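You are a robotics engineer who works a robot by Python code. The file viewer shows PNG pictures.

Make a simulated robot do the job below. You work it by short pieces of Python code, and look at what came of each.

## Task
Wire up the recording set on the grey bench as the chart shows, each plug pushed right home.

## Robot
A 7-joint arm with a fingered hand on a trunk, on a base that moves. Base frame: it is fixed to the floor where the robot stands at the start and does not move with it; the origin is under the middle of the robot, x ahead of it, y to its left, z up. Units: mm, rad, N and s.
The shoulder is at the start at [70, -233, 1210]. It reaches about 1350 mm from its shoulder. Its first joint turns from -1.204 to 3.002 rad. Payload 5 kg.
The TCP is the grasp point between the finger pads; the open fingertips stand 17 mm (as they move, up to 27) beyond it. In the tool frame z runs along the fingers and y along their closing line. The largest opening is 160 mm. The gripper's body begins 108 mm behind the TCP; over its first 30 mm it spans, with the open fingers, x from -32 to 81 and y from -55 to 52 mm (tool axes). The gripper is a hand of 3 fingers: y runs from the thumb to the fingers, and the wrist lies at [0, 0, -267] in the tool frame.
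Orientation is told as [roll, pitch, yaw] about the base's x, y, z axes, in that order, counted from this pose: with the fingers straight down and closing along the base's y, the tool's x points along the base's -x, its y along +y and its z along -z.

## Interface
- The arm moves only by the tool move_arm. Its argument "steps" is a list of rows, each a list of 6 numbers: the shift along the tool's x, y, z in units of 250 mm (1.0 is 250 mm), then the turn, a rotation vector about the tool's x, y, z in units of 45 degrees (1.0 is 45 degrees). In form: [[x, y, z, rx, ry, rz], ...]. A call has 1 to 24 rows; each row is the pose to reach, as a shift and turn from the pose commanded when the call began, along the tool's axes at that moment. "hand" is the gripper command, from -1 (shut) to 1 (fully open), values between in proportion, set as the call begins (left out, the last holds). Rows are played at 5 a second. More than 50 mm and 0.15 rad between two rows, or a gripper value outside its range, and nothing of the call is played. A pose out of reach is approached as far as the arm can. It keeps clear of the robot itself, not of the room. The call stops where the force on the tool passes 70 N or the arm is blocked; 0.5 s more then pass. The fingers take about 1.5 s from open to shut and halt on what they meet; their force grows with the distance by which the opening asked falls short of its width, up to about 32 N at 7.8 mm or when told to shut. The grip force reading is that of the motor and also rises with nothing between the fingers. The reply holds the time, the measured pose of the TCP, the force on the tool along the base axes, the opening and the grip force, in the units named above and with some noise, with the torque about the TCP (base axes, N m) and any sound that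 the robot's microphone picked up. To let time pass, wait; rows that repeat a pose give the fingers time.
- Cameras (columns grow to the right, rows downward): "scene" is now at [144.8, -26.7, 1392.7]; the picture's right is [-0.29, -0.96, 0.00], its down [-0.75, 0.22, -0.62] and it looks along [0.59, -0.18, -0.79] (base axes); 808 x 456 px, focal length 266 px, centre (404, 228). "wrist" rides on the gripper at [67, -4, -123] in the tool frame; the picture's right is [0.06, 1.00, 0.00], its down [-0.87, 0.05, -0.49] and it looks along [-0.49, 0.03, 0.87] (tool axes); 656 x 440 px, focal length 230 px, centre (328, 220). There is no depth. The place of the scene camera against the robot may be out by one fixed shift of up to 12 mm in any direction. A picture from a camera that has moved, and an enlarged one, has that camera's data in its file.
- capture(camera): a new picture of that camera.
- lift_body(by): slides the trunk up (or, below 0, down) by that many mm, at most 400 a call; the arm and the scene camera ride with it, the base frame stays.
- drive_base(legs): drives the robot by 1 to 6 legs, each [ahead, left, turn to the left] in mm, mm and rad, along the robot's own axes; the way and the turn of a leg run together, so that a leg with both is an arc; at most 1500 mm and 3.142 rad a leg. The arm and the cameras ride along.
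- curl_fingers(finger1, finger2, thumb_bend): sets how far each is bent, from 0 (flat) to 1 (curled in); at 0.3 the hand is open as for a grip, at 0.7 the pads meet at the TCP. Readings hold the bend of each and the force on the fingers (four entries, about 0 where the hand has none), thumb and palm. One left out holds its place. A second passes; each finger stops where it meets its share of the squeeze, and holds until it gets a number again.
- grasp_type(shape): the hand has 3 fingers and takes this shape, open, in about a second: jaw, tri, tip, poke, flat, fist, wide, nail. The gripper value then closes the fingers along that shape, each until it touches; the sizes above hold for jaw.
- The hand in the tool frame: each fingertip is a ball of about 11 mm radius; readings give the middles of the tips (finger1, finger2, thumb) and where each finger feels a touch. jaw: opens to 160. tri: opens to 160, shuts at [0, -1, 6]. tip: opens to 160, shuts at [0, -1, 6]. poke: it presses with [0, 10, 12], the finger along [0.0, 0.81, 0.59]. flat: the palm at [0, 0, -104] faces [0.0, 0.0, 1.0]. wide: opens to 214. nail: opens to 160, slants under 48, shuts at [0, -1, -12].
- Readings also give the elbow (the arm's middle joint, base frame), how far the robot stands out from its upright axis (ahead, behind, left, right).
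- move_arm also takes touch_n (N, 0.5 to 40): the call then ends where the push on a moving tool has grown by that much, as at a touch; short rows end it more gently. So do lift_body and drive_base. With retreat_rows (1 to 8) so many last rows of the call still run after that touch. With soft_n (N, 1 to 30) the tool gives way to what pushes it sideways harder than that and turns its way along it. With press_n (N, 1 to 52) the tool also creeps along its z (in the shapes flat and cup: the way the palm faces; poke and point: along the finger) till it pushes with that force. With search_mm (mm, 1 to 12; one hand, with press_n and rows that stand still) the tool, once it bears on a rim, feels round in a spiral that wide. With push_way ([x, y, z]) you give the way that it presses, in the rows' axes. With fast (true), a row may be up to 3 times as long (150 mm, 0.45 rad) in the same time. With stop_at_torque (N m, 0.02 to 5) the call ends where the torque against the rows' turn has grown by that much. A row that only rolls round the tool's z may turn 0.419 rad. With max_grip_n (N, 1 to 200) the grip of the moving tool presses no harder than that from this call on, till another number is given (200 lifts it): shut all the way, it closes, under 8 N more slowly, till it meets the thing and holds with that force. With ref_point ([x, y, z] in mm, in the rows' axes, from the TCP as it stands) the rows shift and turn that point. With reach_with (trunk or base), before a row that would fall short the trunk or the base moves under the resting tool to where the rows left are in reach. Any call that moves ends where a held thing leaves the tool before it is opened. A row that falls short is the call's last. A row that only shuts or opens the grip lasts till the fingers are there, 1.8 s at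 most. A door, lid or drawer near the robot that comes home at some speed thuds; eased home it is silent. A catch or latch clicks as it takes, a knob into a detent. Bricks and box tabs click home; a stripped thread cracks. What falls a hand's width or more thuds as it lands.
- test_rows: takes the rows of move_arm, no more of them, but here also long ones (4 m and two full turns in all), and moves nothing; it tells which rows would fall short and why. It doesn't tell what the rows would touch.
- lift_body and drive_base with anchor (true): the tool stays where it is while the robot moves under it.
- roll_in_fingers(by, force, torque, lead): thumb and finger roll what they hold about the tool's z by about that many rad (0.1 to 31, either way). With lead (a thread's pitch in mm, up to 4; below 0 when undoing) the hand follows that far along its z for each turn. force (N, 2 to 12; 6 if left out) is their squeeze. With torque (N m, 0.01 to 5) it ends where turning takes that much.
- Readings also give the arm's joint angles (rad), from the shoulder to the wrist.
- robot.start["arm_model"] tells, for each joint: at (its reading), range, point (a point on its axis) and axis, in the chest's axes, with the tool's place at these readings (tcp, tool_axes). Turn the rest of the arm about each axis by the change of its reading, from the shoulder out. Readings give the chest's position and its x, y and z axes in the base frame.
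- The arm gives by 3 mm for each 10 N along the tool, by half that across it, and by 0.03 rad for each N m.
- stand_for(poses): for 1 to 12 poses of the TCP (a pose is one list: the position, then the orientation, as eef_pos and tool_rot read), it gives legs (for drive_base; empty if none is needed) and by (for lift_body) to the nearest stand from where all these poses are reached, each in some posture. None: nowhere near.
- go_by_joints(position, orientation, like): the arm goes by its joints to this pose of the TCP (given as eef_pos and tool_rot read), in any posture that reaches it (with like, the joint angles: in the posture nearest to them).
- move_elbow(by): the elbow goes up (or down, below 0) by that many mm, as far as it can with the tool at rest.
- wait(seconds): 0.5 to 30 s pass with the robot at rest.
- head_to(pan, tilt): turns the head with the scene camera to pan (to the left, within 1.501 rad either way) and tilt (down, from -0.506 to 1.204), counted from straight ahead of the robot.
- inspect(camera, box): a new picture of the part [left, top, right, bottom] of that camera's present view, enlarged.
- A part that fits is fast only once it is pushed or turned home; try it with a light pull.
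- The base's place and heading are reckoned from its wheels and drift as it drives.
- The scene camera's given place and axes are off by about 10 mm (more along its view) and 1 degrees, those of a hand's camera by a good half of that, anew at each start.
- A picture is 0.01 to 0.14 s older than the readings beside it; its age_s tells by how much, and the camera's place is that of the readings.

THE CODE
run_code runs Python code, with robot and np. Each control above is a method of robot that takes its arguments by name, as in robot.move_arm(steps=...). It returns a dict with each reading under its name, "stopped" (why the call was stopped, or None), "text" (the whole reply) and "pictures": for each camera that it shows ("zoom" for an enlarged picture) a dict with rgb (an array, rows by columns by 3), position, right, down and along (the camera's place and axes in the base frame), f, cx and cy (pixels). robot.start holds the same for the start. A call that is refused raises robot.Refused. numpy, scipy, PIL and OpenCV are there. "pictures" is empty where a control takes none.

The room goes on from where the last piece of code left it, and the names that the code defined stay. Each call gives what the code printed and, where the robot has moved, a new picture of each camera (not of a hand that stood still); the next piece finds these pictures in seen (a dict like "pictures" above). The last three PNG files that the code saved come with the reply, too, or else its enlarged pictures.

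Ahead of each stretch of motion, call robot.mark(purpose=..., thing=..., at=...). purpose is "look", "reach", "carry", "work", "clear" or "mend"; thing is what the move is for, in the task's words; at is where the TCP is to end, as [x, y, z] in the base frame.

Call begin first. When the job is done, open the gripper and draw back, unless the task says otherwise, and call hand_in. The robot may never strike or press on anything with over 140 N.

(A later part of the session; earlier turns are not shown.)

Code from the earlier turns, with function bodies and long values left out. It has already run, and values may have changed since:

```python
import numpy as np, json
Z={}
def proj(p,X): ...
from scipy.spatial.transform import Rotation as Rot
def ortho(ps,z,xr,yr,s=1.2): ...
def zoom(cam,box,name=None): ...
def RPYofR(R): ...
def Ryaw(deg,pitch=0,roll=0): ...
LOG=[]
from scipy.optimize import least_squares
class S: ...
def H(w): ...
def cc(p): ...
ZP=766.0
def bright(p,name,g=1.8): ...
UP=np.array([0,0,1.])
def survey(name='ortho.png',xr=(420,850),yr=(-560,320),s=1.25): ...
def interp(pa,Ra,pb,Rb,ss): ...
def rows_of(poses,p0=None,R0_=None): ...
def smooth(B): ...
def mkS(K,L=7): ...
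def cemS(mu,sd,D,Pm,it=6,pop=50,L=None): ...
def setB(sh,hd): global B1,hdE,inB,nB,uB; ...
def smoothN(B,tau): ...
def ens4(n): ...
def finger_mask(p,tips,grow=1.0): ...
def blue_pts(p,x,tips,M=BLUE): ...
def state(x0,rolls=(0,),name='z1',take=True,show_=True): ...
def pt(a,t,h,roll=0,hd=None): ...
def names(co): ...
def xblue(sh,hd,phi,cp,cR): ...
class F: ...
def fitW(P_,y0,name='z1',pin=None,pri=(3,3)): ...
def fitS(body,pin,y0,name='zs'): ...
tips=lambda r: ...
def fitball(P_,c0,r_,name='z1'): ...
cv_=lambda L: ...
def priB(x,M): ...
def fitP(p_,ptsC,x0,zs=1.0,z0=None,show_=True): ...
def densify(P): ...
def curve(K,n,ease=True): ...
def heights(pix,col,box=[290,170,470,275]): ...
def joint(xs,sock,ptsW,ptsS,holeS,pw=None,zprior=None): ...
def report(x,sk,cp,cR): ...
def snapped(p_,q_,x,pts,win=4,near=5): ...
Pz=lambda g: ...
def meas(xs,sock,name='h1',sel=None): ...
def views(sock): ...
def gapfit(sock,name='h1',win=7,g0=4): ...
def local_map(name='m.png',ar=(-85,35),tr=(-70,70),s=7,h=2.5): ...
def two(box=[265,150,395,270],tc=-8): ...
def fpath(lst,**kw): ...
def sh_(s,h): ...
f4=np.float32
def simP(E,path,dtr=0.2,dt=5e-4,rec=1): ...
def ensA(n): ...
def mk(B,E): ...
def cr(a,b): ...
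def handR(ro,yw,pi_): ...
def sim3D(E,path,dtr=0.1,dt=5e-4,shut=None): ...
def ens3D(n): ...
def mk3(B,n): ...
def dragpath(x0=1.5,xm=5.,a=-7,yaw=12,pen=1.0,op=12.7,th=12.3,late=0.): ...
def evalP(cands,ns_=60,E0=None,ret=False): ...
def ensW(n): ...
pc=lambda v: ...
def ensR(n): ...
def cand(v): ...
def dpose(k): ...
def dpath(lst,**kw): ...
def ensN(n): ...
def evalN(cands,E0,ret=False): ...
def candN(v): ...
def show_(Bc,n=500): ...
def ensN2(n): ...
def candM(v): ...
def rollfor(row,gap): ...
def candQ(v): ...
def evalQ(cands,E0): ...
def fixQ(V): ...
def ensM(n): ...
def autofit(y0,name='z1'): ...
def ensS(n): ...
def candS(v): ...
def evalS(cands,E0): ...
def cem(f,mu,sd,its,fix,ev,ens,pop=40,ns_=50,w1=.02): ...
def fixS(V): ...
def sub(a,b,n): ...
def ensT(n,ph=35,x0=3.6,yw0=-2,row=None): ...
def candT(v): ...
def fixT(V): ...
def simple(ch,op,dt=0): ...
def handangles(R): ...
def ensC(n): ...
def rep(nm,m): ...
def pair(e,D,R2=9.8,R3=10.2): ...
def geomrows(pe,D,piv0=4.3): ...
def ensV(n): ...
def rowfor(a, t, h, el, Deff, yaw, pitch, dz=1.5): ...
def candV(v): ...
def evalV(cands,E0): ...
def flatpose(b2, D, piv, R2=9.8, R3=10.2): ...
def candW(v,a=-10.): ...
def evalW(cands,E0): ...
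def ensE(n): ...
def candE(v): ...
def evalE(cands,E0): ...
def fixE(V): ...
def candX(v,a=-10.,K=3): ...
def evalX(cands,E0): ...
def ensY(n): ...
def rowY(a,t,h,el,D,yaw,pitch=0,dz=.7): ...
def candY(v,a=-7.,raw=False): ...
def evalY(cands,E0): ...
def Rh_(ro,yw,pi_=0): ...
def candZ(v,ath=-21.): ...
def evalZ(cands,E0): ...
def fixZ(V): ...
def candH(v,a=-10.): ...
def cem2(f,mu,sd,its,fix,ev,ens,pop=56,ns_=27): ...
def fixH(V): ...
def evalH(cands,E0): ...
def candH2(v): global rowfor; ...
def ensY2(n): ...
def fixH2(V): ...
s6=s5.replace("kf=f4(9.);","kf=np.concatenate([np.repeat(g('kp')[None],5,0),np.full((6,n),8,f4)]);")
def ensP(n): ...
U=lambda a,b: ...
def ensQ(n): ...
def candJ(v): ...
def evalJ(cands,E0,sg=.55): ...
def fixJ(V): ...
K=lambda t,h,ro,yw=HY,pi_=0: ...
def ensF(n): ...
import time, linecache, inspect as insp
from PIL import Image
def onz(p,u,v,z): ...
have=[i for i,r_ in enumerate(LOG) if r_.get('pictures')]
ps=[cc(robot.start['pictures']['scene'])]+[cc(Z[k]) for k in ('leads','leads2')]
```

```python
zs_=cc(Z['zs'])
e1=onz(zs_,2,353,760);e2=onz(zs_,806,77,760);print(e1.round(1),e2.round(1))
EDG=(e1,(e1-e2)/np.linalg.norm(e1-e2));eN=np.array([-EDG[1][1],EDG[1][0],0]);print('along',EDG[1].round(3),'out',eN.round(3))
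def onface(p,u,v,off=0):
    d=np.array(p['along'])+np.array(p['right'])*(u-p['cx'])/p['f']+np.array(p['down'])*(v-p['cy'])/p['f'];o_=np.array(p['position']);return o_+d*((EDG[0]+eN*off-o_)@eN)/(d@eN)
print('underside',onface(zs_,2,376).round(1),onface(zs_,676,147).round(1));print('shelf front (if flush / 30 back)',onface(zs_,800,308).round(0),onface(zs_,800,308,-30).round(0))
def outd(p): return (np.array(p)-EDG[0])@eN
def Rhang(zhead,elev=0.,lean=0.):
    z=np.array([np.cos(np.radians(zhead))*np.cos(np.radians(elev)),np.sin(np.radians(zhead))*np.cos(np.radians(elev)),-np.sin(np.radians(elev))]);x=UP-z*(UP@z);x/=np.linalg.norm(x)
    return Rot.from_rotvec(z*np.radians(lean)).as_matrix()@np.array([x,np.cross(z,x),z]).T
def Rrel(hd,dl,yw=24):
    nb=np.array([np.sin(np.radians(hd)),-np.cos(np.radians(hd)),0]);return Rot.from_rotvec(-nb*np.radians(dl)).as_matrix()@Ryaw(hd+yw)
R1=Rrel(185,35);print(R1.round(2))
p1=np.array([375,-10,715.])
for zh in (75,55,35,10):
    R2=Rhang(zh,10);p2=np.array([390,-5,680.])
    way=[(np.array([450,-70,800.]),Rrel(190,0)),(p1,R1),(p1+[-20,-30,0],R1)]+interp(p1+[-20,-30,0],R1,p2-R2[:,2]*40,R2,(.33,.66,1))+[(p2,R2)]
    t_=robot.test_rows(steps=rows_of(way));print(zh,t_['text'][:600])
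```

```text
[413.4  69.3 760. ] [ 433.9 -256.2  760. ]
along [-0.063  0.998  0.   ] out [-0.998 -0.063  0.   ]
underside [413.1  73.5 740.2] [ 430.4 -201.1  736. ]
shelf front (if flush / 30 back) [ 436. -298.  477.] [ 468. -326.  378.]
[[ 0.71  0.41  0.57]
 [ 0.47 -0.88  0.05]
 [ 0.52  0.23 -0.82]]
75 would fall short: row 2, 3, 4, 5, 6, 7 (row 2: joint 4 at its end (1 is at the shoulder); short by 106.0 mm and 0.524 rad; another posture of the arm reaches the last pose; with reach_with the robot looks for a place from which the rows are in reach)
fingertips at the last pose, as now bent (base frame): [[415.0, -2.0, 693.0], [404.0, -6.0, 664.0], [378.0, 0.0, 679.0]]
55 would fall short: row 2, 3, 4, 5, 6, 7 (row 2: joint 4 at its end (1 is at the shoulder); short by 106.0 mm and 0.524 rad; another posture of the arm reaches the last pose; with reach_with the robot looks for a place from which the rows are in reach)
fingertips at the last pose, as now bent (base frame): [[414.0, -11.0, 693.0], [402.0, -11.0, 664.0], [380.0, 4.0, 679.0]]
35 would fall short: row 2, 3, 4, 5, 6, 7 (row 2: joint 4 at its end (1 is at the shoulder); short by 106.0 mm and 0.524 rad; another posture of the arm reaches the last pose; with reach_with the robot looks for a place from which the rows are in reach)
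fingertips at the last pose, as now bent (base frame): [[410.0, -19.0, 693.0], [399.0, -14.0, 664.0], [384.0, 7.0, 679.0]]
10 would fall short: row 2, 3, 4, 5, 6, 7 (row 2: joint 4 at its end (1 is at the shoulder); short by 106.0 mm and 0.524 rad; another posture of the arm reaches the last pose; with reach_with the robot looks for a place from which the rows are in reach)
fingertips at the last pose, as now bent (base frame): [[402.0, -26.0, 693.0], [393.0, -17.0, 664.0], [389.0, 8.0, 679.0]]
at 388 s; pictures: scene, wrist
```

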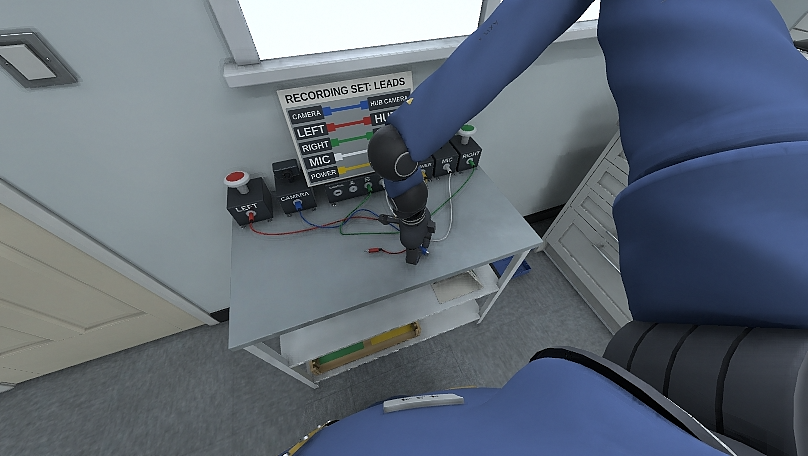

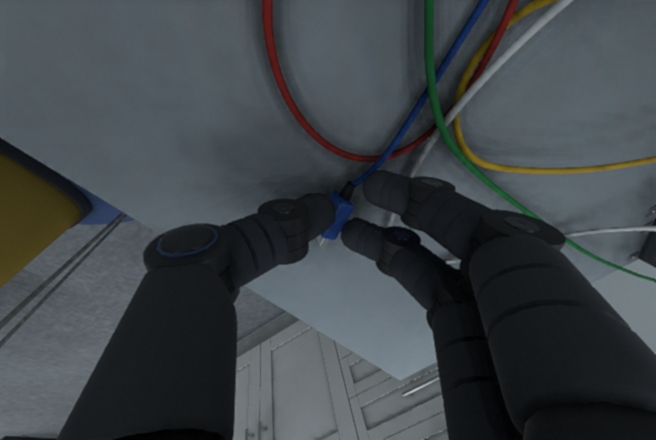

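```python
def tr(way,off=(0,0,0),first=True):
    off=np.array(off,float);w=([(S.p+off,S.R)] if first and np.any(off) else [])+[(np.array(p)+off,R) for p,R in way]
    t_=robot.test_rows(steps=rows_of(w));return t_['text'].split('\n')[0][:230]
R1=Rrel(185,35);p1=np.array([362,-10,715.]);p2=np.array([378,-5,680.])
Rf=Ryaw(9)
for off in [(0,0,-250),(250,0,0),(350,0,0),(300,-150,0),(300,150,0),(300,0,-150)]:
  for zh in (70,35,5):
    R2=Rhang(zh,10)
    way=[(np.array([450,-70,800.]),Rrel(190,0)),(p1,R1),(p1+[-20,-30,0],R1)]+interp(p1+[-20,-30,0],R1,p2-R2[:,2]*40,R2,(.33,.66,1))+[(p2,R2)]
    way+=interp(p2,R2,np.array([400,0,830.]),Ryaw(zh+180-20,0),(.33,.66,1))+[(np.array([520,0,830.]),Ryaw(140)),(np.array([620,-10,830.]),Ryaw(70)),(np.array([750,-12,808.]),Rf)]
    print(off,zh,tr(way,off))
```

```text
(0, 0, -250) 70 would fall short: row 3, 4, 5, 6, 7, 8, 9, 10, 11, 12 (row 3: joint 3, 5 at its end (1 is at the shoulder); short by 24.0 mm and 0.122 rad; another posture of the arm reaches the last pose; with reach_with the robot looks for a pl
(0, 0, -250) 35 would fall short: row 3, 4, 5, 6, 7, 8, 9, 10, 11 (row 3: joint 3, 5 at its end (1 is at the shoulder); short by 24.0 mm and 0.122 rad; another posture of the arm reaches the last pose; with reach_with the robot looks for a place 
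(0, 0, -250) 5 would fall short: row 3, 4, 5, 6, 7, 8, 9, 10 (row 3: joint 3, 5 at its end (1 is at the shoulder); short by 24.0 mm and 0.122 rad; another posture of the arm reaches the last pose; with reach_with the robot looks for a place from
(250, 0, 0) 70 would fall short: row 6, 7, 8, 9, 10 (row 6: joint 3, 7 at its end (1 is at the shoulder); short by 13.0 mm and 0.436 rad; another posture of the arm reaches the last pose; with reach_with the robot looks for a place from which th
(250, 0, 0) 35 would fall short: row 6, 7, 8, 9 (row 6: the arm can't take that pose from this posture; short by 11.0 mm and 0.314 rad; another posture of the arm reaches the last pose; with reach_with the robot looks for a place from which the 
(250, 0, 0) 5 would fall short: row 6, 7, 8, 9 (row 6: joint 3, 5 at its end (1 is at the shoulder); short by 15.0 mm and 0.314 rad; another posture of the arm reaches the last pose; with reach_with the robot looks for a place from which the ro
(350, 0, 0) 70 would fall short: row 6, 7, 8, 9, 14 (row 6: joint 3, 7 at its end (1 is at the shoulder); short by 10.0 mm and 0.349 rad; another posture of the arm reaches the last pose; with reach_with the robot looks for a place from which th
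(350, 0, 0) 35 would fall short: row 6, 7, 8, 9, 14 (row 6: joint 3, 7 at its end (1 is at the shoulder); short by 6.0 mm and 0.175 rad; another posture of the arm reaches the last pose; with reach_with the robot looks for a place from which the
(350, 0, 0) 5 would fall short: row 10, 11, 12, 13, 14 (row 10: joint 5, 7 at its end (1 is at the shoulder); short by 28.0 mm and 0.279 rad; another posture of the arm reaches the last pose; with reach_with the robot looks for a place from whi
(300, -150, 0) 70 would fall short: row 5, 6, 7, 8, 9, 10 (row 5: joint 3, 7 at its end (1 is at the shoulder); short by 5.0 mm and 0.14 rad; another posture of the arm reaches the last pose; with reach_with the robot looks for a place from which t
(300, -150, 0) 35 would fall short: row 5, 6, 7, 8, 9 (row 5: joint 3, 7 at its end (1 is at the shoulder); short by 3.0 mm and 0.07 rad; another posture of the arm reaches the last pose; with reach_with the robot looks for a place from which the r
(300, -150, 0) 5 would fall short: row 6, 7, 8, 9, 10 (row 6: joint 3, 7 at its end (1 is at the shoulder); short by 14.0 mm and 0.297 rad; another posture of the arm reaches the last pose; with reach_with the robot looks for a place from which th
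(300, 150, 0) 70 would fall short: row 6, 7, 8, 9, 14 (row 6: joint 3, 7 at its end (1 is at the shoulder); short by 6.0 mm and 0.209 rad; another posture of the arm reaches the last pose; with reach_with the robot looks for a place from which the
(300, 150, 0) 35 would fall short: row 6, 7, 8, 9, 14 (row 6: joint 3 at its end (1 is at the shoulder); short by 4.0 mm and 0.122 rad; another posture of the arm reaches the last pose; with reach_with the robot looks for a place from which the ro
(300, 150, 0) 5 would fall short: row 6, 7, 8, 9, 14 (row 6: joint 2, 5 at its end (1 is at the shoulder); short by 7.0 mm and 0.157 rad; another posture of the arm reaches the last pose; with reach_with the robot looks for a place from which the
(300, 0, -150) 70 would fall short: row 5, 6, 7, 8, 9, 10, 14 (row 5: joint 3, 7 at its end (1 is at the shoulder); short by 3.0 mm and 0.087 rad; another posture of the arm reaches the last pose; with reach_with the robot looks for a place from wh
(300, 0, -150) 35 would fall short: row 6, 7, 8, 9 (row 6: joint 3, 7 at its end (1 is at the shoulder); short by 10.0 mm and 0.332 rad; another posture of the arm reaches the last pose; with reach_with the robot looks for a place from which the ro
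(300, 0, -150) 5 every row is in reach
at 388 s; pictures: scene, wrist
```

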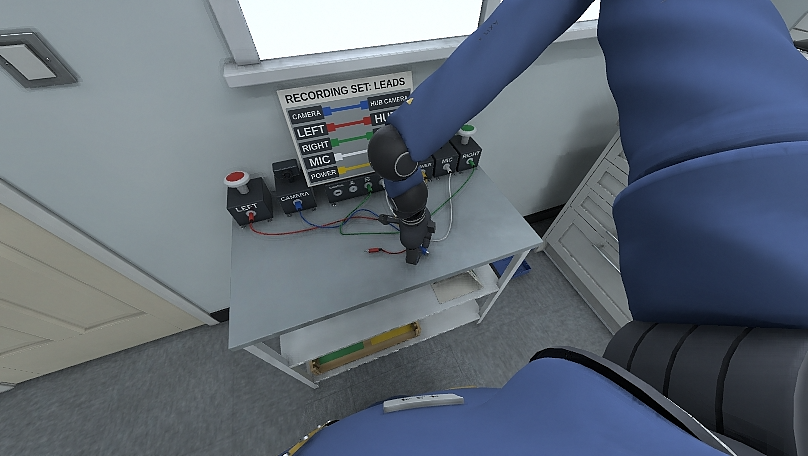

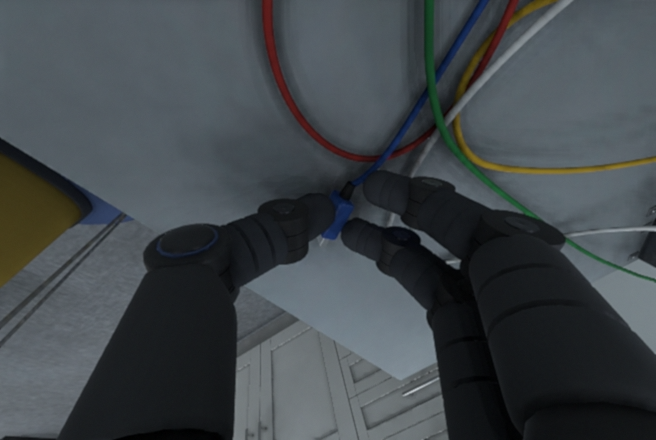

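```python
AM=robot.start['arm_model'];Q0=np.array(AM['at']);QL=np.array(AM['range']);AP=np.array(AM['point'],float);AX=np.array(AM['axis'],float);AX/=np.linalg.norm(AX,axis=1)[:,None]
TC0=np.array(AM['tcp'],float);TA0=np.array(AM['tool_axes'],float).T
def rod(a,t_):
    Kx=np.array([[0,-a[2],a[1]],[a[2],0,-a[0]],[-a[1],a[0],0]]);return np.eye(3)+np.sin(t_)*Kx+(1-np.cos(t_))*Kx@Kx
def FK(q,chest=np.array([5.3,-3.4,1205.3])):
    Rm=np.eye(3);tt=np.zeros(3);pts=[];axs=[]
    for i in range(7):
        pts.append(Rm@AP[i]+tt+chest);axs.append(Rm@AX[i]);Ri=rod(AX[i],q[i]-Q0[i]);tt=tt+Rm@(AP[i]-Ri@AP[i]);Rm=Rm@Ri
    return Rm@TC0+tt+chest,Rm@TA0,np.array(pts),np.array(axs)
qn=np.array([1.963,0.471,-2.285,2.412,-1.183,-0.223,-2.316]);p_,R_,pts,_=FK(qn);print(p_.round(1),np.degrees(RPYofR(R_)).round(1),pts.round(0))
def IK(p,R,q0,chest,it=60,mg=0.05):
    q=q0.copy();mid=QL.mean(1);hw=(QL[:,1]-QL[:,0])/2
    for k in range(it):
        pc,Rc,pts,axs=FK(q,chest);e=np.r_[(p-pc)/300,Rot.from_matrix(R@Rc.T).as_rotvec()]
        J=np.vstack([np.cross(axs,pc-pts).T/300,axs.T]);Jp=J.T@np.linalg.inv(J@J.T+1e-4*np.eye(6))
        s_=(q-mid)/hw;gq=-s_**7/hw;dq=Jp@e+(np.eye(7)-Jp@J)@gq*0.3;dq*=min(1,.3/(np.abs(dq).max()+1e-9));q=np.clip(q+dq,QL[:,0]+mg,QL[:,1]-mg)
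    pc,Rc,pts,_=FK(q,chest);return q,np.linalg.norm(p-pc),np.degrees(Rot.from_matrix(R@Rc.T).magnitude()),pts
rng=np.random.default_rng(0)
def sols(p,R,chest,n=14):
    out=[]
    for k in range(n):
        q,ep,er,pts=IK(p,R,QL[:,0]+rng.random(7)*(QL[:,1]-QL[:,0]) if k else qn,chest,it=70)
        if ep<2 and er<1 and all(np.abs(q-o_[0]).max()>.4 for o_ in out): out.append((q,pts))
    return out
for back,dz in [(0,0),(0,200),(150,0),(300,0),(300,-200),(450,-200)]:
    ch=np.array([5.3-back,-3.4,1205.3+dz])
    for zh in (85,60,30,0,-30,-70):
        s_=sols(np.array([378,-5,680.]),Rhang(zh,8),ch,n=8)
        print(back,dz,zh,[(q.round(1).tolist(),pts[3].round(0).tolist()) for q,pts in s_][:2])
```

```text
[ 522.6 -198.8  784.8] [  13.2   -4.6 -124. ] [[  70. -148. 1206.]
 [  70. -236. 1206.]
 [ 208. -313. 1264.]
 [ 553. -466. 1382.]
 [ 491. -124. 1135.]
 [ 484. -147. 1044.]
 [ 492. -158.  990.]]
0 0 85 [([0.7, 1.1, -1.8, 2.2, 0.1, 0.3, 2.1], [253.0, -712.0, 967.0])]
0 0 60 [([-0.6, 0.3, -0.0, 2.3, -0.8, -0.0, 1.7], [-217.0, -402.0, 751.0])]
0 0 30 []
0 0 0 [([-0.6, 0.2, -0.9, 2.2, 0.9, 0.1, 1.3], [-242.0, -341.0, 750.0])]
0 0 -30 [([-0.7, -0.2, -0.9, 2.0, 1.2, 0.4, 1.3], [-252.0, -116.0, 761.0])]
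0 0 -70 []
0 200 85 [([0.4, 0.9, -1.6, 1.8, 0.0, 0.5, 2.0], [221.0, -645.0, 1049.0])]
0 200 60 [([0.3, 0.8, -1.7, 1.8, 0.6, 0.3, 2.1], [177.0, -633.0, 1021.0])]
0 200 30 [([-0.7, 0.1, -0.2, 1.9, -0.3, 0.3, 1.4], [-279.0, -280.0, 967.0]), ([-0.3, 0.6, -1.2, 1.8, 0.7, 0.2, 1.8], [-39.0, -539.0, 944.0])]
0 200 0 [([-0.6, 0.1, -0.7, 1.8, 0.7, 0.3, 1.6], [-243.0, -279.0, 940.0])]
0 200 -30 [([-0.6, -0.2, -0.7, 1.6, 1.2, 0.5, 1.7], [-203.0, -100.0, 933.0])]
0 200 -70 []
150 0 85 [([0.0, 0.7, -0.5, 2.0, -0.9, 0.3, 2.0], [-29.0, -573.0, 758.0]), ([0.8, 1.0, -1.7, 2.0, 0.0, 0.4, 2.3], [163.0, -683.0, 965.0])]
150 0 60 [([-0.3, 0.3, -0.1, 2.1, -0.9, -0.1, 1.9], [-213.0, -409.0, 687.0])]
150 0 30 [([-0.5, 0.4, -0.5, 2.2, 0.1, -0.2, 1.7], [-282.0, -427.0, 717.0])]
150 0 0 [([-0.4, 0.2, -0.9, 2.1, 0.9, -0.1, 1.3], [-248.0, -331.0, 677.0])]
150 0 -30 [([-0.4, -0.2, -0.8, 1.9, 1.2, 0.2, 1.2], [-266.0, -91.0, 695.0])]
150 0 -70 []
300 0 85 [([0.9, 0.9, -1.5, 1.7, -0.1, 0.6, 2.4], [71.0, -636.0, 949.0]), ([0.4, 0.7, -0.8, 1.7, -0.7, 0.5, 2.1], [-21.0, -585.0, 817.0])]
300 0 60 []
300 0 30 []
300 0 0 []
300 0 -30 [([-0.1, -0.2, -0.7, 1.8, 1.2, 0.0, 1.2], [-266.0, -82.0, 666.0])]
300 0 -70 []
300 -200 85 [([0.6, 0.8, -0.8, 2.0, -0.6, 0.4, 2.5], [14.0, -640.0, 699.0]), ([1.2, 1.0, -1.6, 2.0, -0.1, 0.4, 2.7], [83.0, -684.0, 869.0])]
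300 -200 60 [([0.1, 0.5, -0.2, 2.2, -0.9, -0.2, 2.4], [-125.0, -481.0, 510.0]), ([0.5, 0.9, -0.9, 2.2, -0.2, -0.1, 2.5], [-42.0, -663.0, 691.0])]
300 -200 30 [([0.8, 0.8, -1.6, 2.3, 0.8, -0.7, 2.1], [60.0, -626.0, 722.0]), ([-0.1, 0.1, -0.2, 2.3, -0.4, -0.7, 1.9], [-262.0, -277.0, 446.0])]
300 -200 0 [([-0.0, 0.0, -0.8, 2.3, 1.0, -0.6, 1.0], [-221.0, -222.0, 444.0])]
300 -200 -30 [([-0.0, -0.3, -0.8, 2.1, 1.3, -0.1, 0.8], [-219.0, -22.0, 486.0])]
300 -200 -70 []
450 -200 85 [([1.0, 0.8, -1.2, 1.6, -0.5, 0.6, 2.5], [-23.0, -607.0, 777.0])]
450 -200 60 [([1.0, 0.9, -1.5, 1.9, 0.0, 0.0, 2.7], [-48.0, -650.0, 819.0]), ([0.7, 0.8, -0.9, 1.9, -0.3, 0.0, 2.6], [-98.0, -618.0, 703.0])]
450 -200 30 [([0.3, 0.5, -0.6, 2.1, -0.1, -0.6, 2.2], [-189.0, -490.0, 541.0]), ([0.7, 0.8, -1.2, 2.1, 0.3, -0.6, 2.4], [-82.0, -598.0, 694.0])]
450 -200 0 [([1.5, 0.4, -2.0, 2.0, -0.9, -1.7, -1.9], [147.0, -428.0, 959.0]), ([0.2, 0.1, -0.7, 2.0, 0.9, -0.7, 1.3], [-221.0, -261.0, 467.0])]
450 -200 -30 []
450 -200 -70 []
at 388 s; pictures: none, as the robot has not moved
```

```python
sc=cc(robot.capture(camera='scene')['pictures']['scene'])
c=proj(sc,np.array([690,-10,775.]));zoom('scene',[c[0]-36,c[1]-20,c[0]+36,c[1]+20],'zs');Image.fromarray(Z['zs']['rgb']).resize((1616,912),Image.LANCZOS).save('zs.png')
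zoom('wrist',[330,0,620,200],'z1');bright(Z['z1'],'z1.png',1.6)
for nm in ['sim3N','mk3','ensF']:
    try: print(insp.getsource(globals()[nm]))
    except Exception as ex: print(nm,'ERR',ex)
```

```text
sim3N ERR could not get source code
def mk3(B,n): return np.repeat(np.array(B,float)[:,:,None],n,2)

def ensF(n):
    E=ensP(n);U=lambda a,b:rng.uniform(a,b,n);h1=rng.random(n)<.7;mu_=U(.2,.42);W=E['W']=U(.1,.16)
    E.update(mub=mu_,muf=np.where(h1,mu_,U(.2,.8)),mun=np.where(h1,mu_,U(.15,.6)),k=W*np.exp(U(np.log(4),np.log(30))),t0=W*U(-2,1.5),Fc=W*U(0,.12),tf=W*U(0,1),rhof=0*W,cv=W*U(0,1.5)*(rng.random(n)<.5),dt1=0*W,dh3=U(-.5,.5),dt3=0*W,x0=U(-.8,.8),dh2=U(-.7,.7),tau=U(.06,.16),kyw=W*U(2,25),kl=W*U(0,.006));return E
at 388 s; pictures: zs.png, z1.png
```

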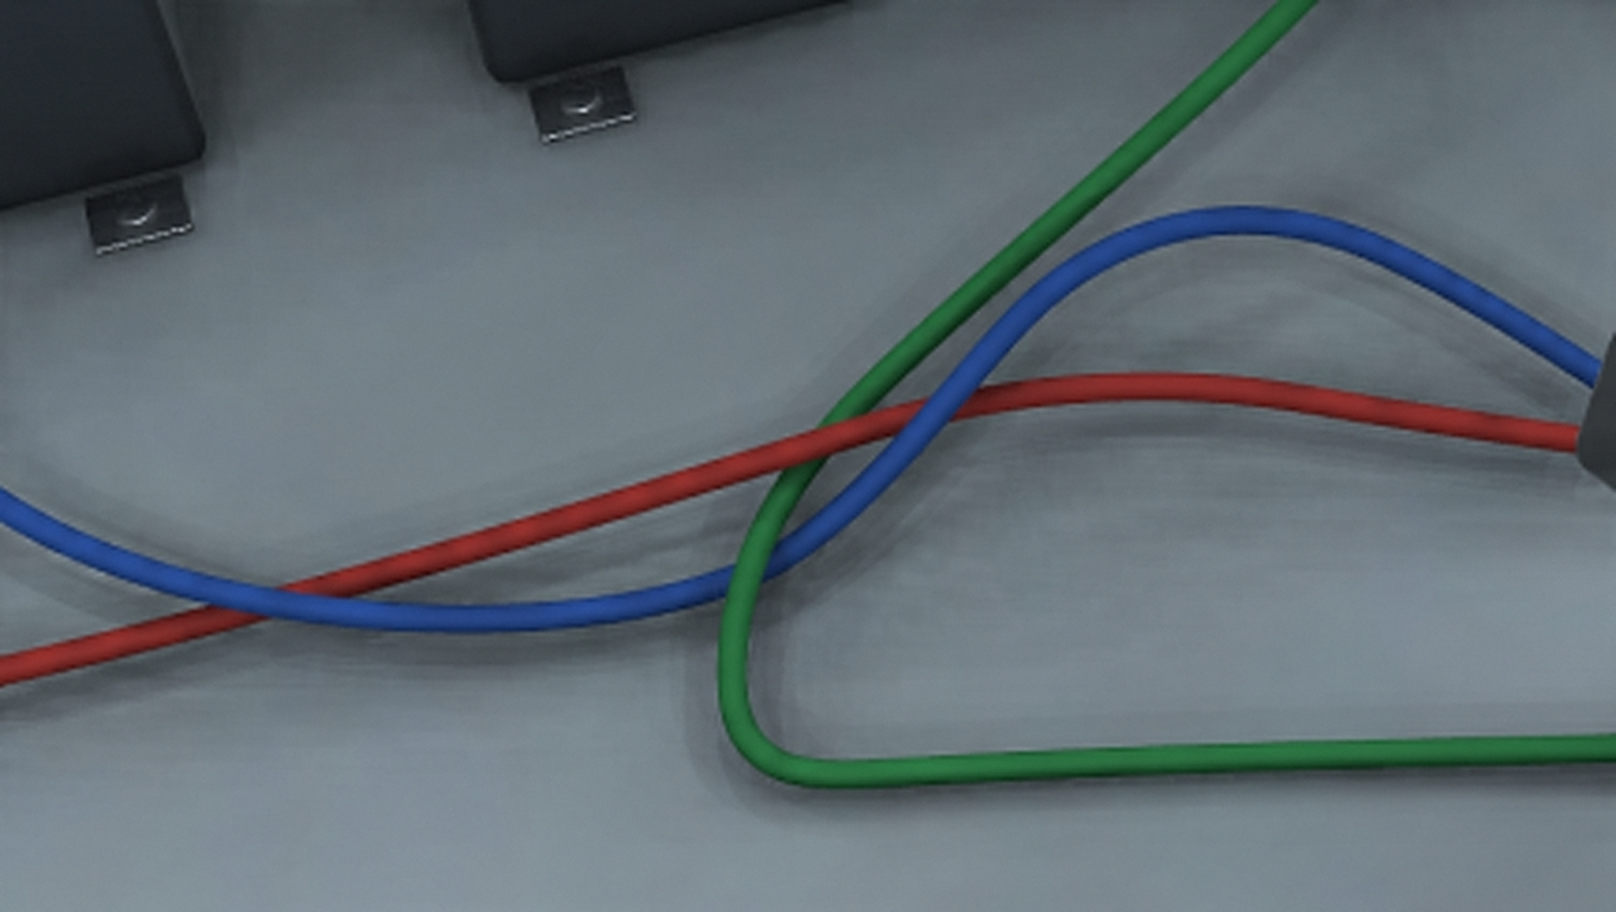

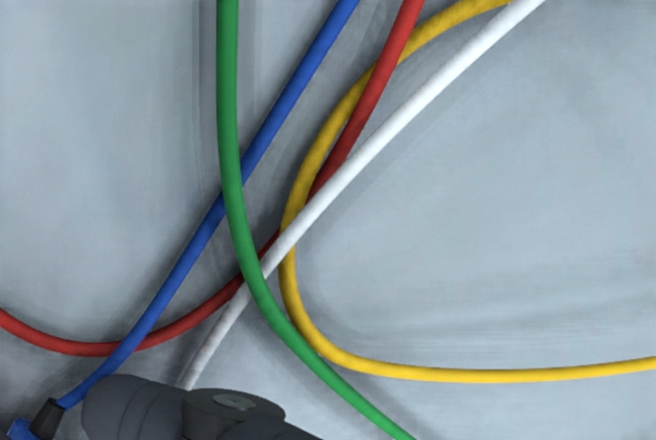

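```python
ks=sorted([k for k in linecache.cache if k.startswith('code') and k[4:].isdigit()],key=lambda k:int(k[4:]))
print(s6[:s6.index('C0=C0+VB*dt')]);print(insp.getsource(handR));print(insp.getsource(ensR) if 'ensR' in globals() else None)
import multiprocessing;print(multiprocessing.cpu_count())
import shutil;print(shutil.which('gcc'),shutil.which('cc'))
for m_ in ('numba','mujoco'):
    import importlib.util;print(m_,importlib.util.find_spec(m_) is not None)
```

```text
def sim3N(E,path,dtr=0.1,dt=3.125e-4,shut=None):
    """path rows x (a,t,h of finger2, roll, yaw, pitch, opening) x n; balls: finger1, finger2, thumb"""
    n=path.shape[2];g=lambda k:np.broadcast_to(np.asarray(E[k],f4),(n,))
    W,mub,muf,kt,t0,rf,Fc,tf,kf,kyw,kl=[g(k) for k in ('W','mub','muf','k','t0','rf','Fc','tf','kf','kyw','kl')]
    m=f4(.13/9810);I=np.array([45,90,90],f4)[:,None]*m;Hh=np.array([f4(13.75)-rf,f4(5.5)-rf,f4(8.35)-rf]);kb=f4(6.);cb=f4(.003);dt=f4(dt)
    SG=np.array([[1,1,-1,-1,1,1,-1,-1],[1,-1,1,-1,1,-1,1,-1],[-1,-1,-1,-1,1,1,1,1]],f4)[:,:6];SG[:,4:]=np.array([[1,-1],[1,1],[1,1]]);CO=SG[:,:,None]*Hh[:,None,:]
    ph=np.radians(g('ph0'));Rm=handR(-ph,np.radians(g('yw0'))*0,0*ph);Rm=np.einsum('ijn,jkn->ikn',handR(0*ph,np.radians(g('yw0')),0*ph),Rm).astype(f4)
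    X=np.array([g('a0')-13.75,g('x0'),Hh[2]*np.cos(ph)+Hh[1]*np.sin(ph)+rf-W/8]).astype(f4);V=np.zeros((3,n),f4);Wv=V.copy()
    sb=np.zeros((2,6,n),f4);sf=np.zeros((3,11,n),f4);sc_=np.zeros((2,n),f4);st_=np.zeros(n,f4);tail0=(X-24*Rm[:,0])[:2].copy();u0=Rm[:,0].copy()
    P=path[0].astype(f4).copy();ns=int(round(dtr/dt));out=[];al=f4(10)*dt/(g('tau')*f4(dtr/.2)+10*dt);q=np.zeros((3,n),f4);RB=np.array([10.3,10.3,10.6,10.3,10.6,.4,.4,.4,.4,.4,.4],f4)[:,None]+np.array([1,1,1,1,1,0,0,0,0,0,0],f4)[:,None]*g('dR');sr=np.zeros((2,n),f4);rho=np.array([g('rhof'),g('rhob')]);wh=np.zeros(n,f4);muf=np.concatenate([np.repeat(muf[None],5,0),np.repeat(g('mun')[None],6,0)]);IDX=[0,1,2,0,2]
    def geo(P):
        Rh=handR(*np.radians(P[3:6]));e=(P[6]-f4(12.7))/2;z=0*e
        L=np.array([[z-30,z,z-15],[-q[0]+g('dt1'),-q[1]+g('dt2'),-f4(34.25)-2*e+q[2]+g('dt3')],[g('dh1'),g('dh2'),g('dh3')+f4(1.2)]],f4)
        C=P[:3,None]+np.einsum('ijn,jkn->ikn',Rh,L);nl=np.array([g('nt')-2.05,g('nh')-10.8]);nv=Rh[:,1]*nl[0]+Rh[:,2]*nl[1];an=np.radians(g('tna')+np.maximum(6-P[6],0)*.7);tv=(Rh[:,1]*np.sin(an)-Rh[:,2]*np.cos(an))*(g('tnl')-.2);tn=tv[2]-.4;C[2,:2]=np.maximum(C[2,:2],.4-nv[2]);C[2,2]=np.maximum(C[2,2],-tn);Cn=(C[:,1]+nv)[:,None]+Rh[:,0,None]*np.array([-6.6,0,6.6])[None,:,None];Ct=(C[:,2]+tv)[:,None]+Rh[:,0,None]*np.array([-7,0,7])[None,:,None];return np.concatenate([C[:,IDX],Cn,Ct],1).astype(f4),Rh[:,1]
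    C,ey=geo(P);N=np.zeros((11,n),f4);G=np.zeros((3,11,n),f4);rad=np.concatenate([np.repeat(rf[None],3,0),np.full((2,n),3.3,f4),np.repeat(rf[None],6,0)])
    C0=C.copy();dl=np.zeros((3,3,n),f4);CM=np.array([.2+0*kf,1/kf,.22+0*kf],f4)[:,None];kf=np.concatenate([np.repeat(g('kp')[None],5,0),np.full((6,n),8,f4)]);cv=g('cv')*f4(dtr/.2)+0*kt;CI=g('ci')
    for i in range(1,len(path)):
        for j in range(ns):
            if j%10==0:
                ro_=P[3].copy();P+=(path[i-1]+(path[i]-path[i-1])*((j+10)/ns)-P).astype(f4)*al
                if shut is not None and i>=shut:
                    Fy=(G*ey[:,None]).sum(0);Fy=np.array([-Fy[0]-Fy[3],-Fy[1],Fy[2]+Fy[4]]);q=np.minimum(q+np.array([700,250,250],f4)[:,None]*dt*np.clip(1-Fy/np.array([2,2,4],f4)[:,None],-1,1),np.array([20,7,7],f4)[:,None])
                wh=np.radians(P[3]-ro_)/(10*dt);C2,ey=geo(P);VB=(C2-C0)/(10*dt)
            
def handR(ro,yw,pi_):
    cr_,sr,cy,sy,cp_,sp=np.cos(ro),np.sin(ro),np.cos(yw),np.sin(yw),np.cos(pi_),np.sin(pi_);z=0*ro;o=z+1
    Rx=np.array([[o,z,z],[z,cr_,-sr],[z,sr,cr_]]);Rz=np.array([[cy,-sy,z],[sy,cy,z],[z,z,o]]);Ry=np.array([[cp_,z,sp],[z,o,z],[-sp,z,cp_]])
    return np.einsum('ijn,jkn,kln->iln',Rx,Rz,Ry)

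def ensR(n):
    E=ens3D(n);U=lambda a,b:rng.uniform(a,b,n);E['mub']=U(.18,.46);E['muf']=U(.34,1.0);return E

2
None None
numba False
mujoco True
at 388 s; pictures: none, as the robot has not moved
```

```python
def simV(E,path,dtr=0.1,dt=3.125e-4):
    """path rows x (a,t,h of the point between the tips, roll, yaw, pitch, tip gap dy, grip limit) x n"""
    n=path.shape[2];g=lambda k:np.broadcast_to(np.asarray(E[k],f4),(n,))
    W,mub,kt,t0,rf,Fc,tf,kyw,kl=[g(k) for k in ('W','mub','k','t0','rf','Fc','tf','kyw','kl')]
    m=f4(.13/9810);I=np.array([45,90,90],f4)[:,None]*m;Hh=np.array([f4(13.75)-rf,f4(5.5)-rf,f4(8.35)-rf]);kb=f4(6.);cb=f4(.003);dt=f4(dt)
    SG=np.array([[1,1,-1,-1,1,1,-1,-1],[1,-1,1,-1,1,-1,1,-1],[-1,-1,-1,-1,1,1,1,1]],f4);CO=SG[:,:,None]*Hh[:,None,:]
    ph=np.radians(g('ph0'));Rm=np.einsum('ijn,jkn->ikn',handR(0*ph,np.radians(g('yw0')),0*ph),handR(-ph,0*ph,0*ph)).astype(f4)
    X=np.array([g('a0')-13.75,g('x0'),Hh[2]*abs(np.cos(ph))+Hh[1]*abs(np.sin(ph))+rf-W/12]).astype(f4);V=np.zeros((3,n),f4);Wv=V.copy()
    DG=np.array([0,1,2,0,2,0,0,1,1,2,2]);nb_=len(DG);Md=(DG[None]==np.arange(3)[:,None]).astype(f4)
    sb=np.zeros((2,8,n),f4);sf=np.zeros((3,nb_,n),f4);sc_=np.zeros((2,n),f4);st_=np.zeros(n,f4);tail0=(X-24*Rm[:,0])[:2].copy();u0=Rm[:,0].copy()
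    P=path[0].astype(f4).copy();ns=int(round(dtr/dt));out=[];al=np.repeat((f4(10)*dt/(g('tau')*f4(dtr/.2)+10*dt))[None],8,0)
    RB=np.array([10.3,10.3,10.7,10.3,10.7]+[.4]*6,f4)[:,None]+np.array([1]*5+[0]*6,f4)[:,None]*g('dR');muf=np.concatenate([np.repeat(g('muf')[None],5,0),np.repeat(g('mun')[None],6,0)])
    kf=np.concatenate([np.repeat(g('kp')[None],5,0),np.full((6,n),6,f4)]);rad=np.concatenate([np.repeat(rf[None],3,0),np.full((2,n),3.3,f4),np.repeat(rf[None],6,0)])
    z=np.zeros(n,f4);an=np.radians(g('tna'));sg=np.array([1,1,-1],f4)[:,None]
    OF=np.zeros((3,nb_,n),f4);OF[0,5:]=np.array([-6.6,6.6,-6.6,6.6,-7,7],f4)[:,None];OF[1,5:9]=g('nt')-2.05;OF[2,5:9]=g('nh')-10.8;OF[1,9:]=np.sin(an)*g('tnl');OF[2,9:]=-np.cos(an)*g('tnl')
    dl=np.zeros((3,3,n),f4);da=np.zeros((3,n),f4);q=np.zeros((3,n),f4);G=np.zeros((3,nb_,n),f4);N=np.zeros((nb_,n),f4);err=np.array([z,z,g('dh')]);cv=g('cv')*f4(dtr/.2)
    def geo():
        Rh=handR(*np.radians(P[3:6]+np.array([g('dro'),z,g('dpi')])));e=P[6]/2
        L=np.array([[z-15,z+15,z],[e+g('dt1'),e+g('dt2'),-e+g('dt3')],[z-.6,z-.6,z+.6+g('dh3')]],f4);L[1]+=q*sg
        return (P[:3]+err+da)[:,None]+np.einsum('ijn,jkn->ikn',Rh,(L+dl)[:,DG]+OF).astype(f4),Rh
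    C,Rh=geo();Fb_=np.zeros((3,n),f4)
    for i in range(1,len(path)):
        P[7]=path[i,7]
        for j in range(ns):
            if j%10==0:
                tg=path[i-1]+(path[i]-path[i-1])*((j+10)/ns);tg[6:]=path[i,6:];P+=(tg-P).astype(f4)*al
                bp=np.maximum(np.array([10.3,10.3,10.7,0,0]+[.4]*6,f4)[:,None]-C[2],0)*f4(3);bp[3:5]=0;Gt=-G.copy();Gt[2]+=bp;Fb_=Md@bp
                Fd=np.einsum('jin,jkn->ikn',Rh,np.einsum('dk,jkn->jdn',Md,Gt));Fo=Fd[1]*sg
                CM=np.array([f4(.2)+0*Fo,np.where(Fo>0,g('co'),g('ci')),g('cz')+0*Fo]);dl+=(Fd*CM-dl)*np.minimum(f4(.3),f4(.5)/(1+CM*4))*f4(.6);da+=(Gt.sum(1)*np.array([.15,.15,.3],f4)[:,None]-da)*f4(.08)
                lim=P[7]*np.array([.5,.5,1],f4)[:,None];q=np.where(P[7]>0,np.maximum(q+f4(10*dt)*f4(.2/dtr)*np.clip((Fo-lim)/np.maximum(lim,.1),-1,1.5)*f4(25),(23-P[6])/2),0).astype(f4)
                C2,Rh=geo();VB=(C2-C)/(10*dt)
            C=C+VB*dt
            r_=Rm[:,0,None]*CO[0]+Rm[:,1,None]*CO[1]+Rm[:,2,None]*CO[2];pen=rf-X[2]-r_[2];r_[2]-=rf;v=V[:,None]+cr(Wv[:,None],r_)
            Nb=np.maximum(kb*pen-cb*v[2],0)*(pen>0);sb-=kb*dt*v[:2];sb*=np.minimum(1,mub*Nb/(np.sqrt(sb[0]**2+sb[1]**2)+f4(1e-9)));Ft=sb-f4(.001)*v[:2]*np.minimum(Nb*20,1)
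            Fb=np.array([Ft[0],Ft[1],Nb]);Fs=Fb.sum(1);M=cr(r_,Fb).sum(1)
            d=C-X[:,None];l=Rm[0,:,None]*d[0]+Rm[1,:,None]*d[1]+Rm[2,:,None]*d[2];ql=np.clip(l,-Hh[:,None],Hh[:,None]);ql[1:,3:5]=0;ql[0,3:5]=np.clip(l[0,3:5],-22,-14)
            qw=Rm[:,0,None]*ql[0]+Rm[:,1,None]*ql[1]+Rm[:,2,None]*ql[2];e=d-qw;dd=np.sqrt((e*e).sum(0))+f4(1e-6);nn=e/dd;pen=RB+rad-dd;pw=qw+nn*rad
            v=V[:,None]+cr(Wv[:,None],pw)-VB;vn=(v*nn).sum(0);vt=v-vn*nn;N=np.maximum(kf*pen+f4(.002)*vn,0)*(pen>0)
            sf-=kf*dt*vt;sf-=(sf*nn).sum(0)*nn;sf*=np.minimum(1,muf*N/(np.sqrt((sf*sf).sum(0))+f4(1e-9)));G=sf-N*nn-f4(.0005)*vt*np.minimum(N*20,1)
            Fs+=G.sum(1);M+=cr(pw,G).sum(1);u=Rm[:,0];rb=-23*u;Nt=np.maximum(f4(2)*(f4(3.2)-X[2]-rb[2]),0);Fs[2]+=Nt;M+=cr(rb,np.array([0*Nt,0*Nt,Nt]))
            rt=-24*u;vtl=(V+cr(Wv,rt))[:2];sc_=np.clip(sc_-f4(.05)*dt*vtl,-Fc,Fc);Ftl=np.array([*(sc_-kl*((X+rt)[:2]-tail0)),0*Fc]);Fs+=Ftl;M+=cr(rt,Ftl)
            ph=np.arctan2(-Rm[2,1],Rm[2,2]);wu=(Wv*u).sum(0);st_=np.clip(st_-f4(8)*dt*wu,-tf,tf);M+=u*(kt*ph-t0+st_)+kyw*cr(u,u0)-f4(.012)*Wv;Fs[2]-=W;Fs-=f4(3e-4)*V
            V=V+Fs/m*dt;Wv=Wv+(M/I[1]+u*((M*u).sum(0)*(1/I[0]-1/I[1])))*dt;Wv=Wv-u*((Wv*u).sum(0)*(1-1/(1+cv*dt/I[0])));X=X+V*dt;Rm=Rm+cr((Wv*dt)[:,None],Rm)
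            if j%20==0:
                a_=Rm[:,0]/np.sqrt((Rm[:,0]**2).sum(0));b_=Rm[:,1]-a_*(a_*Rm[:,1]).sum(0);b_/=np.sqrt((b_*b_).sum(0));Rm=np.stack([a_,b_,cr(a_,b_)],1)
        Nd=Md@N;out.append(np.array([X[0],X[1],X[2],np.degrees(ph),np.degrees(np.arctan2(Rm[1,0],Rm[0,0])),Nd[0],Nd[1],Nd[2],N[5:].sum(0),Fb_.sum(0),C[1,1]-C[1,2],C[2,1],C[2,2]]))
    return np.array(out)
def ensT(n):
    U=lambda a,b:rng.uniform(a,b,n);LU=lambda a,b:np.exp(U(np.log(a),np.log(b)));h1=rng.random(n)<.55;mu_=U(.2,.45);W=U(.08,.16)
    return dict(W=W,mub=np.where(h1,mu_,U(.18,.55)),muf=np.where(h1,mu_,U(.2,.9)),mun=np.where(h1,mu_,U(.15,.7)),k=W*LU(3,30),t0=W*U(-3,2),rf=U(.3,1.4),Fc=W*U(0,.15),tf=W*U(0,1),kyw=W*U(2,25),kl=W*U(0,.006),
        cv=W*U(0,1.5)*(rng.random(n)<.4),ph0=np.zeros(n),yw0=U(-3,3),a0=U(-1.5,1.5),x0=U(-1.2,1.2),dh=U(-.9,.9),dro=U(-1,1),dpi=U(-1,1),tau=U(.05,.14),dR=U(-.9,0),kp=LU(1.3,6),
        co=LU(.25,1.8),ci=U(1.4,3.5),cz=LU(.08,.9),nt=U(-.7,.7),nh=U(-.5,.4),tna=U(-14,3),tnl=U(11.8,13.1),dt1=U(-.5,.5),dt2=U(-.4,.4),dt3=U(-.7,.7),dh3=U(-.5,.7))
from scipy.optimize import fsolve
def sdbox(p,phi):
    """distance to the plug's section, leaning by phi toward +x about its foot's edge"""
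    c_,s_=np.cos(np.radians(phi)),np.sin(np.radians(phi));v=np.array(p)-[4.3,1.2];l=np.array([v[0]*c_-v[1]*s_,v[0]*s_+v[1]*c_])-[-4.3,7.15];return np.linalg.norm(np.maximum(abs(l)-[4.3,7.15],0))-1.2
def Vseat(phi,ro,D=23,Rl=10.3,Rf=9.7,m0=None):
    e=np.array([np.cos(np.radians(ro)),-np.sin(np.radians(ro))])*D/2;p_=np.radians(phi);m0=np.array([4.3,1.2])+np.array([-4.3*np.cos(p_)+7.15*np.sin(p_),4.3*np.sin(p_)+7.15*np.cos(p_)])+15*np.array([np.sin(np.radians(ro)),np.cos(np.radians(ro))]) if m0 is None else m0
    return least_squares(lambda m_:[sdbox(m_+e,phi)-Rl,sdbox(m_-e,phi)-Rf],m0).x
for ph_,ro in [(0,-15),(10,-5),(20,5),(30,14),(45,18),(60,16),(75,10),(90,0)]: print(ph_,ro,Vseat(ph_,ro).round(1))
```

```text
0 -15 [-2.9 23.4]
10 -5 [ 1.  24.3]
20 5 [ 5.1 24.5]
30 14 [ 8.9 24. ]
45 18 [12.3 22.2]
60 16 [14.1 19.8]
75 10 [15.3 19.3]
90 0 [12.2 20.1]
at 388 s; pictures: none, as the robot has not moved
```

```python
def candT(K,a=-13.75,yaw=0,D=23,sgn=-1,nsub=2):
    """K rows: x (toward the fall), h, roll (leader lower)"""
    K=np.array(K,float);rows=[(a,sgn*K[0,0],K[0,1]+4,-sgn*K[0,2],yaw,0,D,0)]+[(a,sgn*K[0,0],K[0,1],-sgn*K[0,2],yaw,0,D,0)]*2
    for i in range(len(K)-1):
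        for s_ in np.arange(1,nsub+1)/nsub:
            k=K[i]+(K[i+1]-K[i])*s_;rows.append((a,sgn*k[0],k[1],-sgn*k[2],yaw,0,D,0))
    return np.array(rows+[rows[-1]])
def runT(cands,E0):
    n=len(E0['W']);E={k:np.tile(v,len(cands)) for k,v in E0.items()};P_=np.repeat(np.stack(cands,2),n,2);o_=simV(E,P_);return o_.reshape(*o_.shape[:2],len(cands),n)
ET=ensT(300)
base=np.array([(*Vseat(ph_,ro),ro) for ph_,ro in [(0,-15),(15,0),(30,14),(45,18),(60,14),(90,0)]]);base[-1,0]=14;base[-2,0]=13.8
cands=[];names=[]
for sgn in (-1,1):
    for d in (1.5,3):
        cands.append(candT(base-[0,d,0],sgn=sgn));names.append((sgn,d))
t0_=time.time();oT=runT(cands,ET);print(time.time()-t0_)
np.set_printoptions(linewidth=200,suppress=True)
for i,nm in enumerate(names):
    f=oT[-1,:,i];ok=abs(f[3]*nm[0]-90)<15;print(nm,'flat',ok.mean(),'phi',np.percentile(f[3],[5,25,50,75,95]).round(0))
print(np.median(oT[:,:,1],2).round(1))
```

```text
7.068468809127808
(-1, 1.5) flat 0.69 phi [-89. -88. -81. -69. -41.]
(-1, 3) flat 0.8833333333333333 phi [-90. -89. -88. -87. -42.]
(1, 1.5) flat 0.5566666666666666 phi [48. 66. 77. 85. 89.]
(1, 3) flat 0.8233333333333334 phi [51. 80. 88. 89. 90.]
[[-13.8  -0.9   8.3  -0.7  -0.3   0.    0.    1.4   0.    0.   22.   18.6  26.1]
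 [-13.8  -1.    8.3  -1.5  -0.4   0.    0.    2.2   0.    0.   22.2  17.7  25.7]
 [-13.8  -2.2   8.8  -9.5  -0.4   0.    0.    2.6   0.    0.   22.9  18.8  25.2]
 [-13.8  -4.    9.3 -21.8  -0.4   0.    0.    2.5   0.    0.   23.5  20.7  24.3]
 [-13.7  -5.3   9.4 -35.9  -0.6   0.    0.    1.9   0.    0.   23.7  22.1  22.7]
 [-13.7  -4.5   9.1 -49.4  -0.5   0.    0.    0.3   0.    0.   23.3  23.1  20.4]
 [-13.6  -5.1   8.8 -56.9  -0.3   0.    0.    0.1   0.    0.   22.8  22.9  18.5]
 [-13.7  -6.1   8.3 -62.9  -0.4   0.2   0.1   0.    0.    0.   22.6  22.6  17.2]
 [-13.7  -6.9   7.7 -68.1  -0.4   1.2   1.2   0.    2.2   0.   22.7  22.1  16.5]
 [-13.7  -7.4   7.2 -72.   -0.4   2.4   2.4   0.    4.7   0.   23.   21.7  16.4]
 [-13.7  -8.1   6.4 -77.7  -0.4   3.5   3.4   0.    6.9   0.   23.4  21.3  17.6]
 [-13.7  -8.8   5.2 -87.4  -0.5   4.6   4.6   0.    8.9   0.   23.6  20.9  19.5]
 [-13.7  -9.    5.2 -88.1  -0.5   4.7   4.7   0.    9.2   0.   23.4  20.8  20.3]]
at 388 s; pictures: none, as the robot has not moved
```

```python
def costT(o_,cands,sgn=-1):
    f=o_[-1];tM=np.array([c[-1,1] for c in cands])[:,None];rel=sgn*(f[1]-tM);lean=f[3]*sgn
    ok=(abs(lean-90)<14)&(rel>-3.5)&(rel<3)&(abs(f[4])<12);Fm=(o_[:,5]+o_[:,6]+o_[:,7]).max(0)
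    return ok,ok.mean(1)-.25*(np.clip(80-lean,0,80)/80).mean(1)-.012*np.clip(Fm-6,0,20).mean(1)-.01*o_[:,9].max(0).mean(1),Fm
def cemT(mk,mu,sd,its,pop=28,ns_=70,cost=costT,ens=ensT,el=6):
    for it in range(its):
        V_=mu+sd*rng.standard_normal((pop,len(mu)));V_[0]=mu;cands=[mk(v) for v in V_];o_=runT(cands,ens(ns_));ok,sc_,Fm=cost(o_,cands);i=np.argsort(-sc_)[:el]
        print(it,'mean path',ok[0].mean().round(2),sc_[0].round(2),'best',ok[i[0]].mean().round(2),sc_[i[0]].round(2),'F',np.median(Fm[i[0]]).round(1))
        mu=V_[i].mean(0);sd=.65*sd+.35*np.maximum(V_[i].std(0),.3*sd)
    return mu,sd
mkT=lambda v:candT(v[:18].reshape(6,3),a=v[18],yaw=v[19])
b0=base-[0,2.6,0];b0[3:,1]+=[-.5,.8,1.0];b0[3:,0]-=[.5,1.5,3.5]
muT=np.r_[b0.ravel(),-13.75,0];sdT=np.r_[np.tile([1.0,.7,4],6),1.0,3]
t0_=time.time();muT,sdT=cemT(mkT,muT,sdT,8);print(time.time()-t0_);print(muT[:18].reshape(6,3).round(1),muT[18:].round(1))
```

```text
0 mean path 0.14 0.08 best 0.57 0.5 F 7.4
1 mean path 0.7 0.66 best 0.84 0.79 F 8.7
2 mean path 0.71 0.66 best 0.77 0.75 F 6.0
3 mean path 0.8 0.76 best 0.8 0.76 F 7.8
4 mean path 0.87 0.84 best 0.91 0.89 F 7.4
5 mean path 0.84 0.8 best 0.93 0.91 F 6.5
6 mean path 0.87 0.84 best 0.93 0.91 F 6.6
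7 mean path 0.83 0.8 best 0.89 0.87 F 6.3
89.62922739982605
[[ -1.9  21.1 -10.2]
 [  2.   22.2  -2.9]
 [  8.9  21.5  12.7]
 [ 11.7  18.8  21.2]
 [ 13.9  17.9  24.7]
 [ 11.   20.3 -10.5]] [-13.    0.7]
at 388 s; pictures: none, as the robot has not moved
```

```python
E1=ensT(2000);c0_=mkT(muT);o_=runT([c0_],E1);ok,sc_,Fm=costT(o_,[c0_]);ok=ok[0];o1_=o_[:,:,0];f=o1_[-1]
print(ok.mean(),'lean<30',(f[3]>-30).mean(),'30-76',((f[3]<=-30)&(f[3]>-76)).mean(),'flat but off',((f[3]<=-76)&~ok).mean())
for nm,m_ in (('ok',ok),('upright',f[3]>-30),('partly',(f[3]<=-30)&(f[3]>-76)),('off',(f[3]<=-76)&~ok)):
    print(nm,m_.sum(),{k:np.percentile(E1[k][m_],[15,50,85]).round(2).tolist() for k in ('mub','muf','mun','x0','dh','dR','kp','co','cz','a0')},(E1['k']/E1['W'])[m_].mean().round(1))
    print(np.median(o1_[[2,4,6,8,10,12]][:,:,m_],2).round(1))
```

```text
0.88 lean<30 0.01 30-76 0.0355 flat but off 0.0745
ok 1760 {'mub': [0.24, 0.34, 0.44], 'muf': [0.26, 0.37, 0.66], 'mun': [0.24, 0.35, 0.54], 'x0': [-0.84, 0.03, 0.85], 'dh': [-0.62, 0.05, 0.65], 'dR': [-0.76, -0.45, -0.14], 'kp': [1.65, 2.88, 4.71], 'co': [0.33, 0.64, 1.3], 'cz': [0.12, 0.28, 0.65], 'a0': [-1.03, 0.02, 1.04]} 11.7
[[-13.7  -1.6   8.6  -5.8   0.5   0.2   0.    1.9   0.    0.   23.2  20.   25.2]
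 [-13.7  -4.1   9.5 -26.6   0.3   0.    0.    1.6   0.    0.   23.7  22.2  23.5]
 [-13.6  -5.3   8.9 -55.    0.1   0.    0.    0.3   0.    0.   22.9  23.3  18.7]
 [-13.6  -6.2   8.  -67.4   0.6   0.1   0.    0.1   0.1   0.   22.1  22.7  15.2]
 [-13.6  -7.2   7.  -75.1   0.7   1.8   1.7   0.    3.6   0.   23.   22.1  17.2]
 [-13.6  -8.8   5.2 -88.8   0.7   3.2   3.3   0.    6.5   0.   22.6  20.8  24.8]]
upright 20 {'mub': [0.21, 0.22, 0.26], 'muf': [0.22, 0.37, 0.84], 'mun': [0.22, 0.31, 0.6], 'x0': [-0.63, 0.06, 0.88], 'dh': [-0.73, -0.02, 0.61], 'dR': [-0.86, -0.76, -0.64], 'kp': [1.37, 1.94, 3.55], 'co': [0.42, 0.78, 1.27], 'cz': [0.18, 0.31, 0.63], 'a0': [-1.1, 0.12, 0.98]} 22.7
[[-13.5  -1.5   8.6  -5.2   0.7   0.1   0.1   1.4   0.    0.   23.3  19.6  24.9]
 [-13.5  -3.6   9.5 -25.9   0.2   0.    0.    0.8   0.    0.   23.8  21.9  23.3]
 [-13.5  -5.4   9.1 -50.6  -0.3   0.    0.    0.3   0.    0.   23.2  23.1  18.8]
 [-13.5  -6.5   8.4 -62.4   0.9   0.2   0.2   0.1   0.2   0.   22.4  22.5  15.2]
 [-13.5  -8.2   8.7 -56.2   0.7   1.3   1.4   0.2   2.1   0.   23.3  21.8  17.5]
 [-13.5 -11.1   9.5 -28.2   0.9   0.6   0.7   0.6   0.2   0.   23.5  18.5  23.8]]
partly 71 {'mub': [0.2, 0.25, 0.44], 'muf': [0.22, 0.29, 0.54], 'mun': [0.22, 0.29, 0.54], 'x0': [-0.89, 0.07, 0.91], 'dh': [-0.56, 0.3, 0.75], 'dR': [-0.81, -0.67, -0.48], 'kp': [1.61, 2.33, 4.38], 'co': [0.35, 0.8, 1.53], 'cz': [0.11, 0.27, 0.64], 'a0': [-0.78, -0.01, 1.04]} 21.7
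[[-13.8  -1.4   8.6  -4.7   1.    0.1   0.1   1.1   0.    0.   23.3  19.9  25. ]
 [-13.8  -3.5   9.4 -22.4   0.6   0.    0.    1.    0.    0.   23.8  22.1  23.5]
 [-13.7  -5.4   9.3 -46.7   0.5   0.    0.    0.4   0.    0.   23.3  23.6  19.3]
 [-13.8  -6.5   8.6 -59.4   1.    0.1   0.    0.3   0.    0.   22.5  22.9  15.6]
 [-13.8  -7.7   8.3 -60.8   1.    1.1   1.3   0.    2.1   0.   23.4  21.9  17.3]
 [-13.7 -10.8   9.4 -33.8   0.9   1.    1.    0.3   0.4   0.   23.4  18.7  24. ]]
off 149 {'mub': [0.29, 0.38, 0.47], 'muf': [0.33, 0.53, 0.78], 'mun': [0.21, 0.36, 0.5], 'x0': [-0.86, -0.18, 0.87], 'dh': [-0.7, -0.24, 0.36], 'dR': [-0.59, -0.24, -0.05], 'kp': [1.78, 2.83, 4.76], 'co': [0.36, 0.76, 1.38], 'cz': [0.1, 0.21, 0.57], 'a0': [-0.99, 0.14, 1.08]} 7.9
[[-13.6  -1.6   8.6  -6.2   0.1   0.2   0.    2.5   0.    0.   23.2  20.1  25.1]
 [-13.6  -4.4   9.5 -28.1   0.1   0.    0.    2.2   0.    0.   23.6  22.3  23.4]
 [-13.7  -5.    8.4 -61.8   0.2   0.    0.    0.3   0.    0.   22.6  23.1  18.4]
 [-13.7  -5.6   7.1 -76.3   0.4   0.1   0.1   0.1   0.2   0.   21.8  22.4  14.8]
 [-13.7  -6.6   5.8 -85.4   0.4   2.    1.9   0.    3.9   0.   22.7  21.9  17. ]
 [-13.7  -7.1   5.2 -89.5   0.4   3.9   3.8   0.    7.5   0.   22.7  20.7  24.3]]
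at 388 s; pictures: none, as the robot has not moved
```

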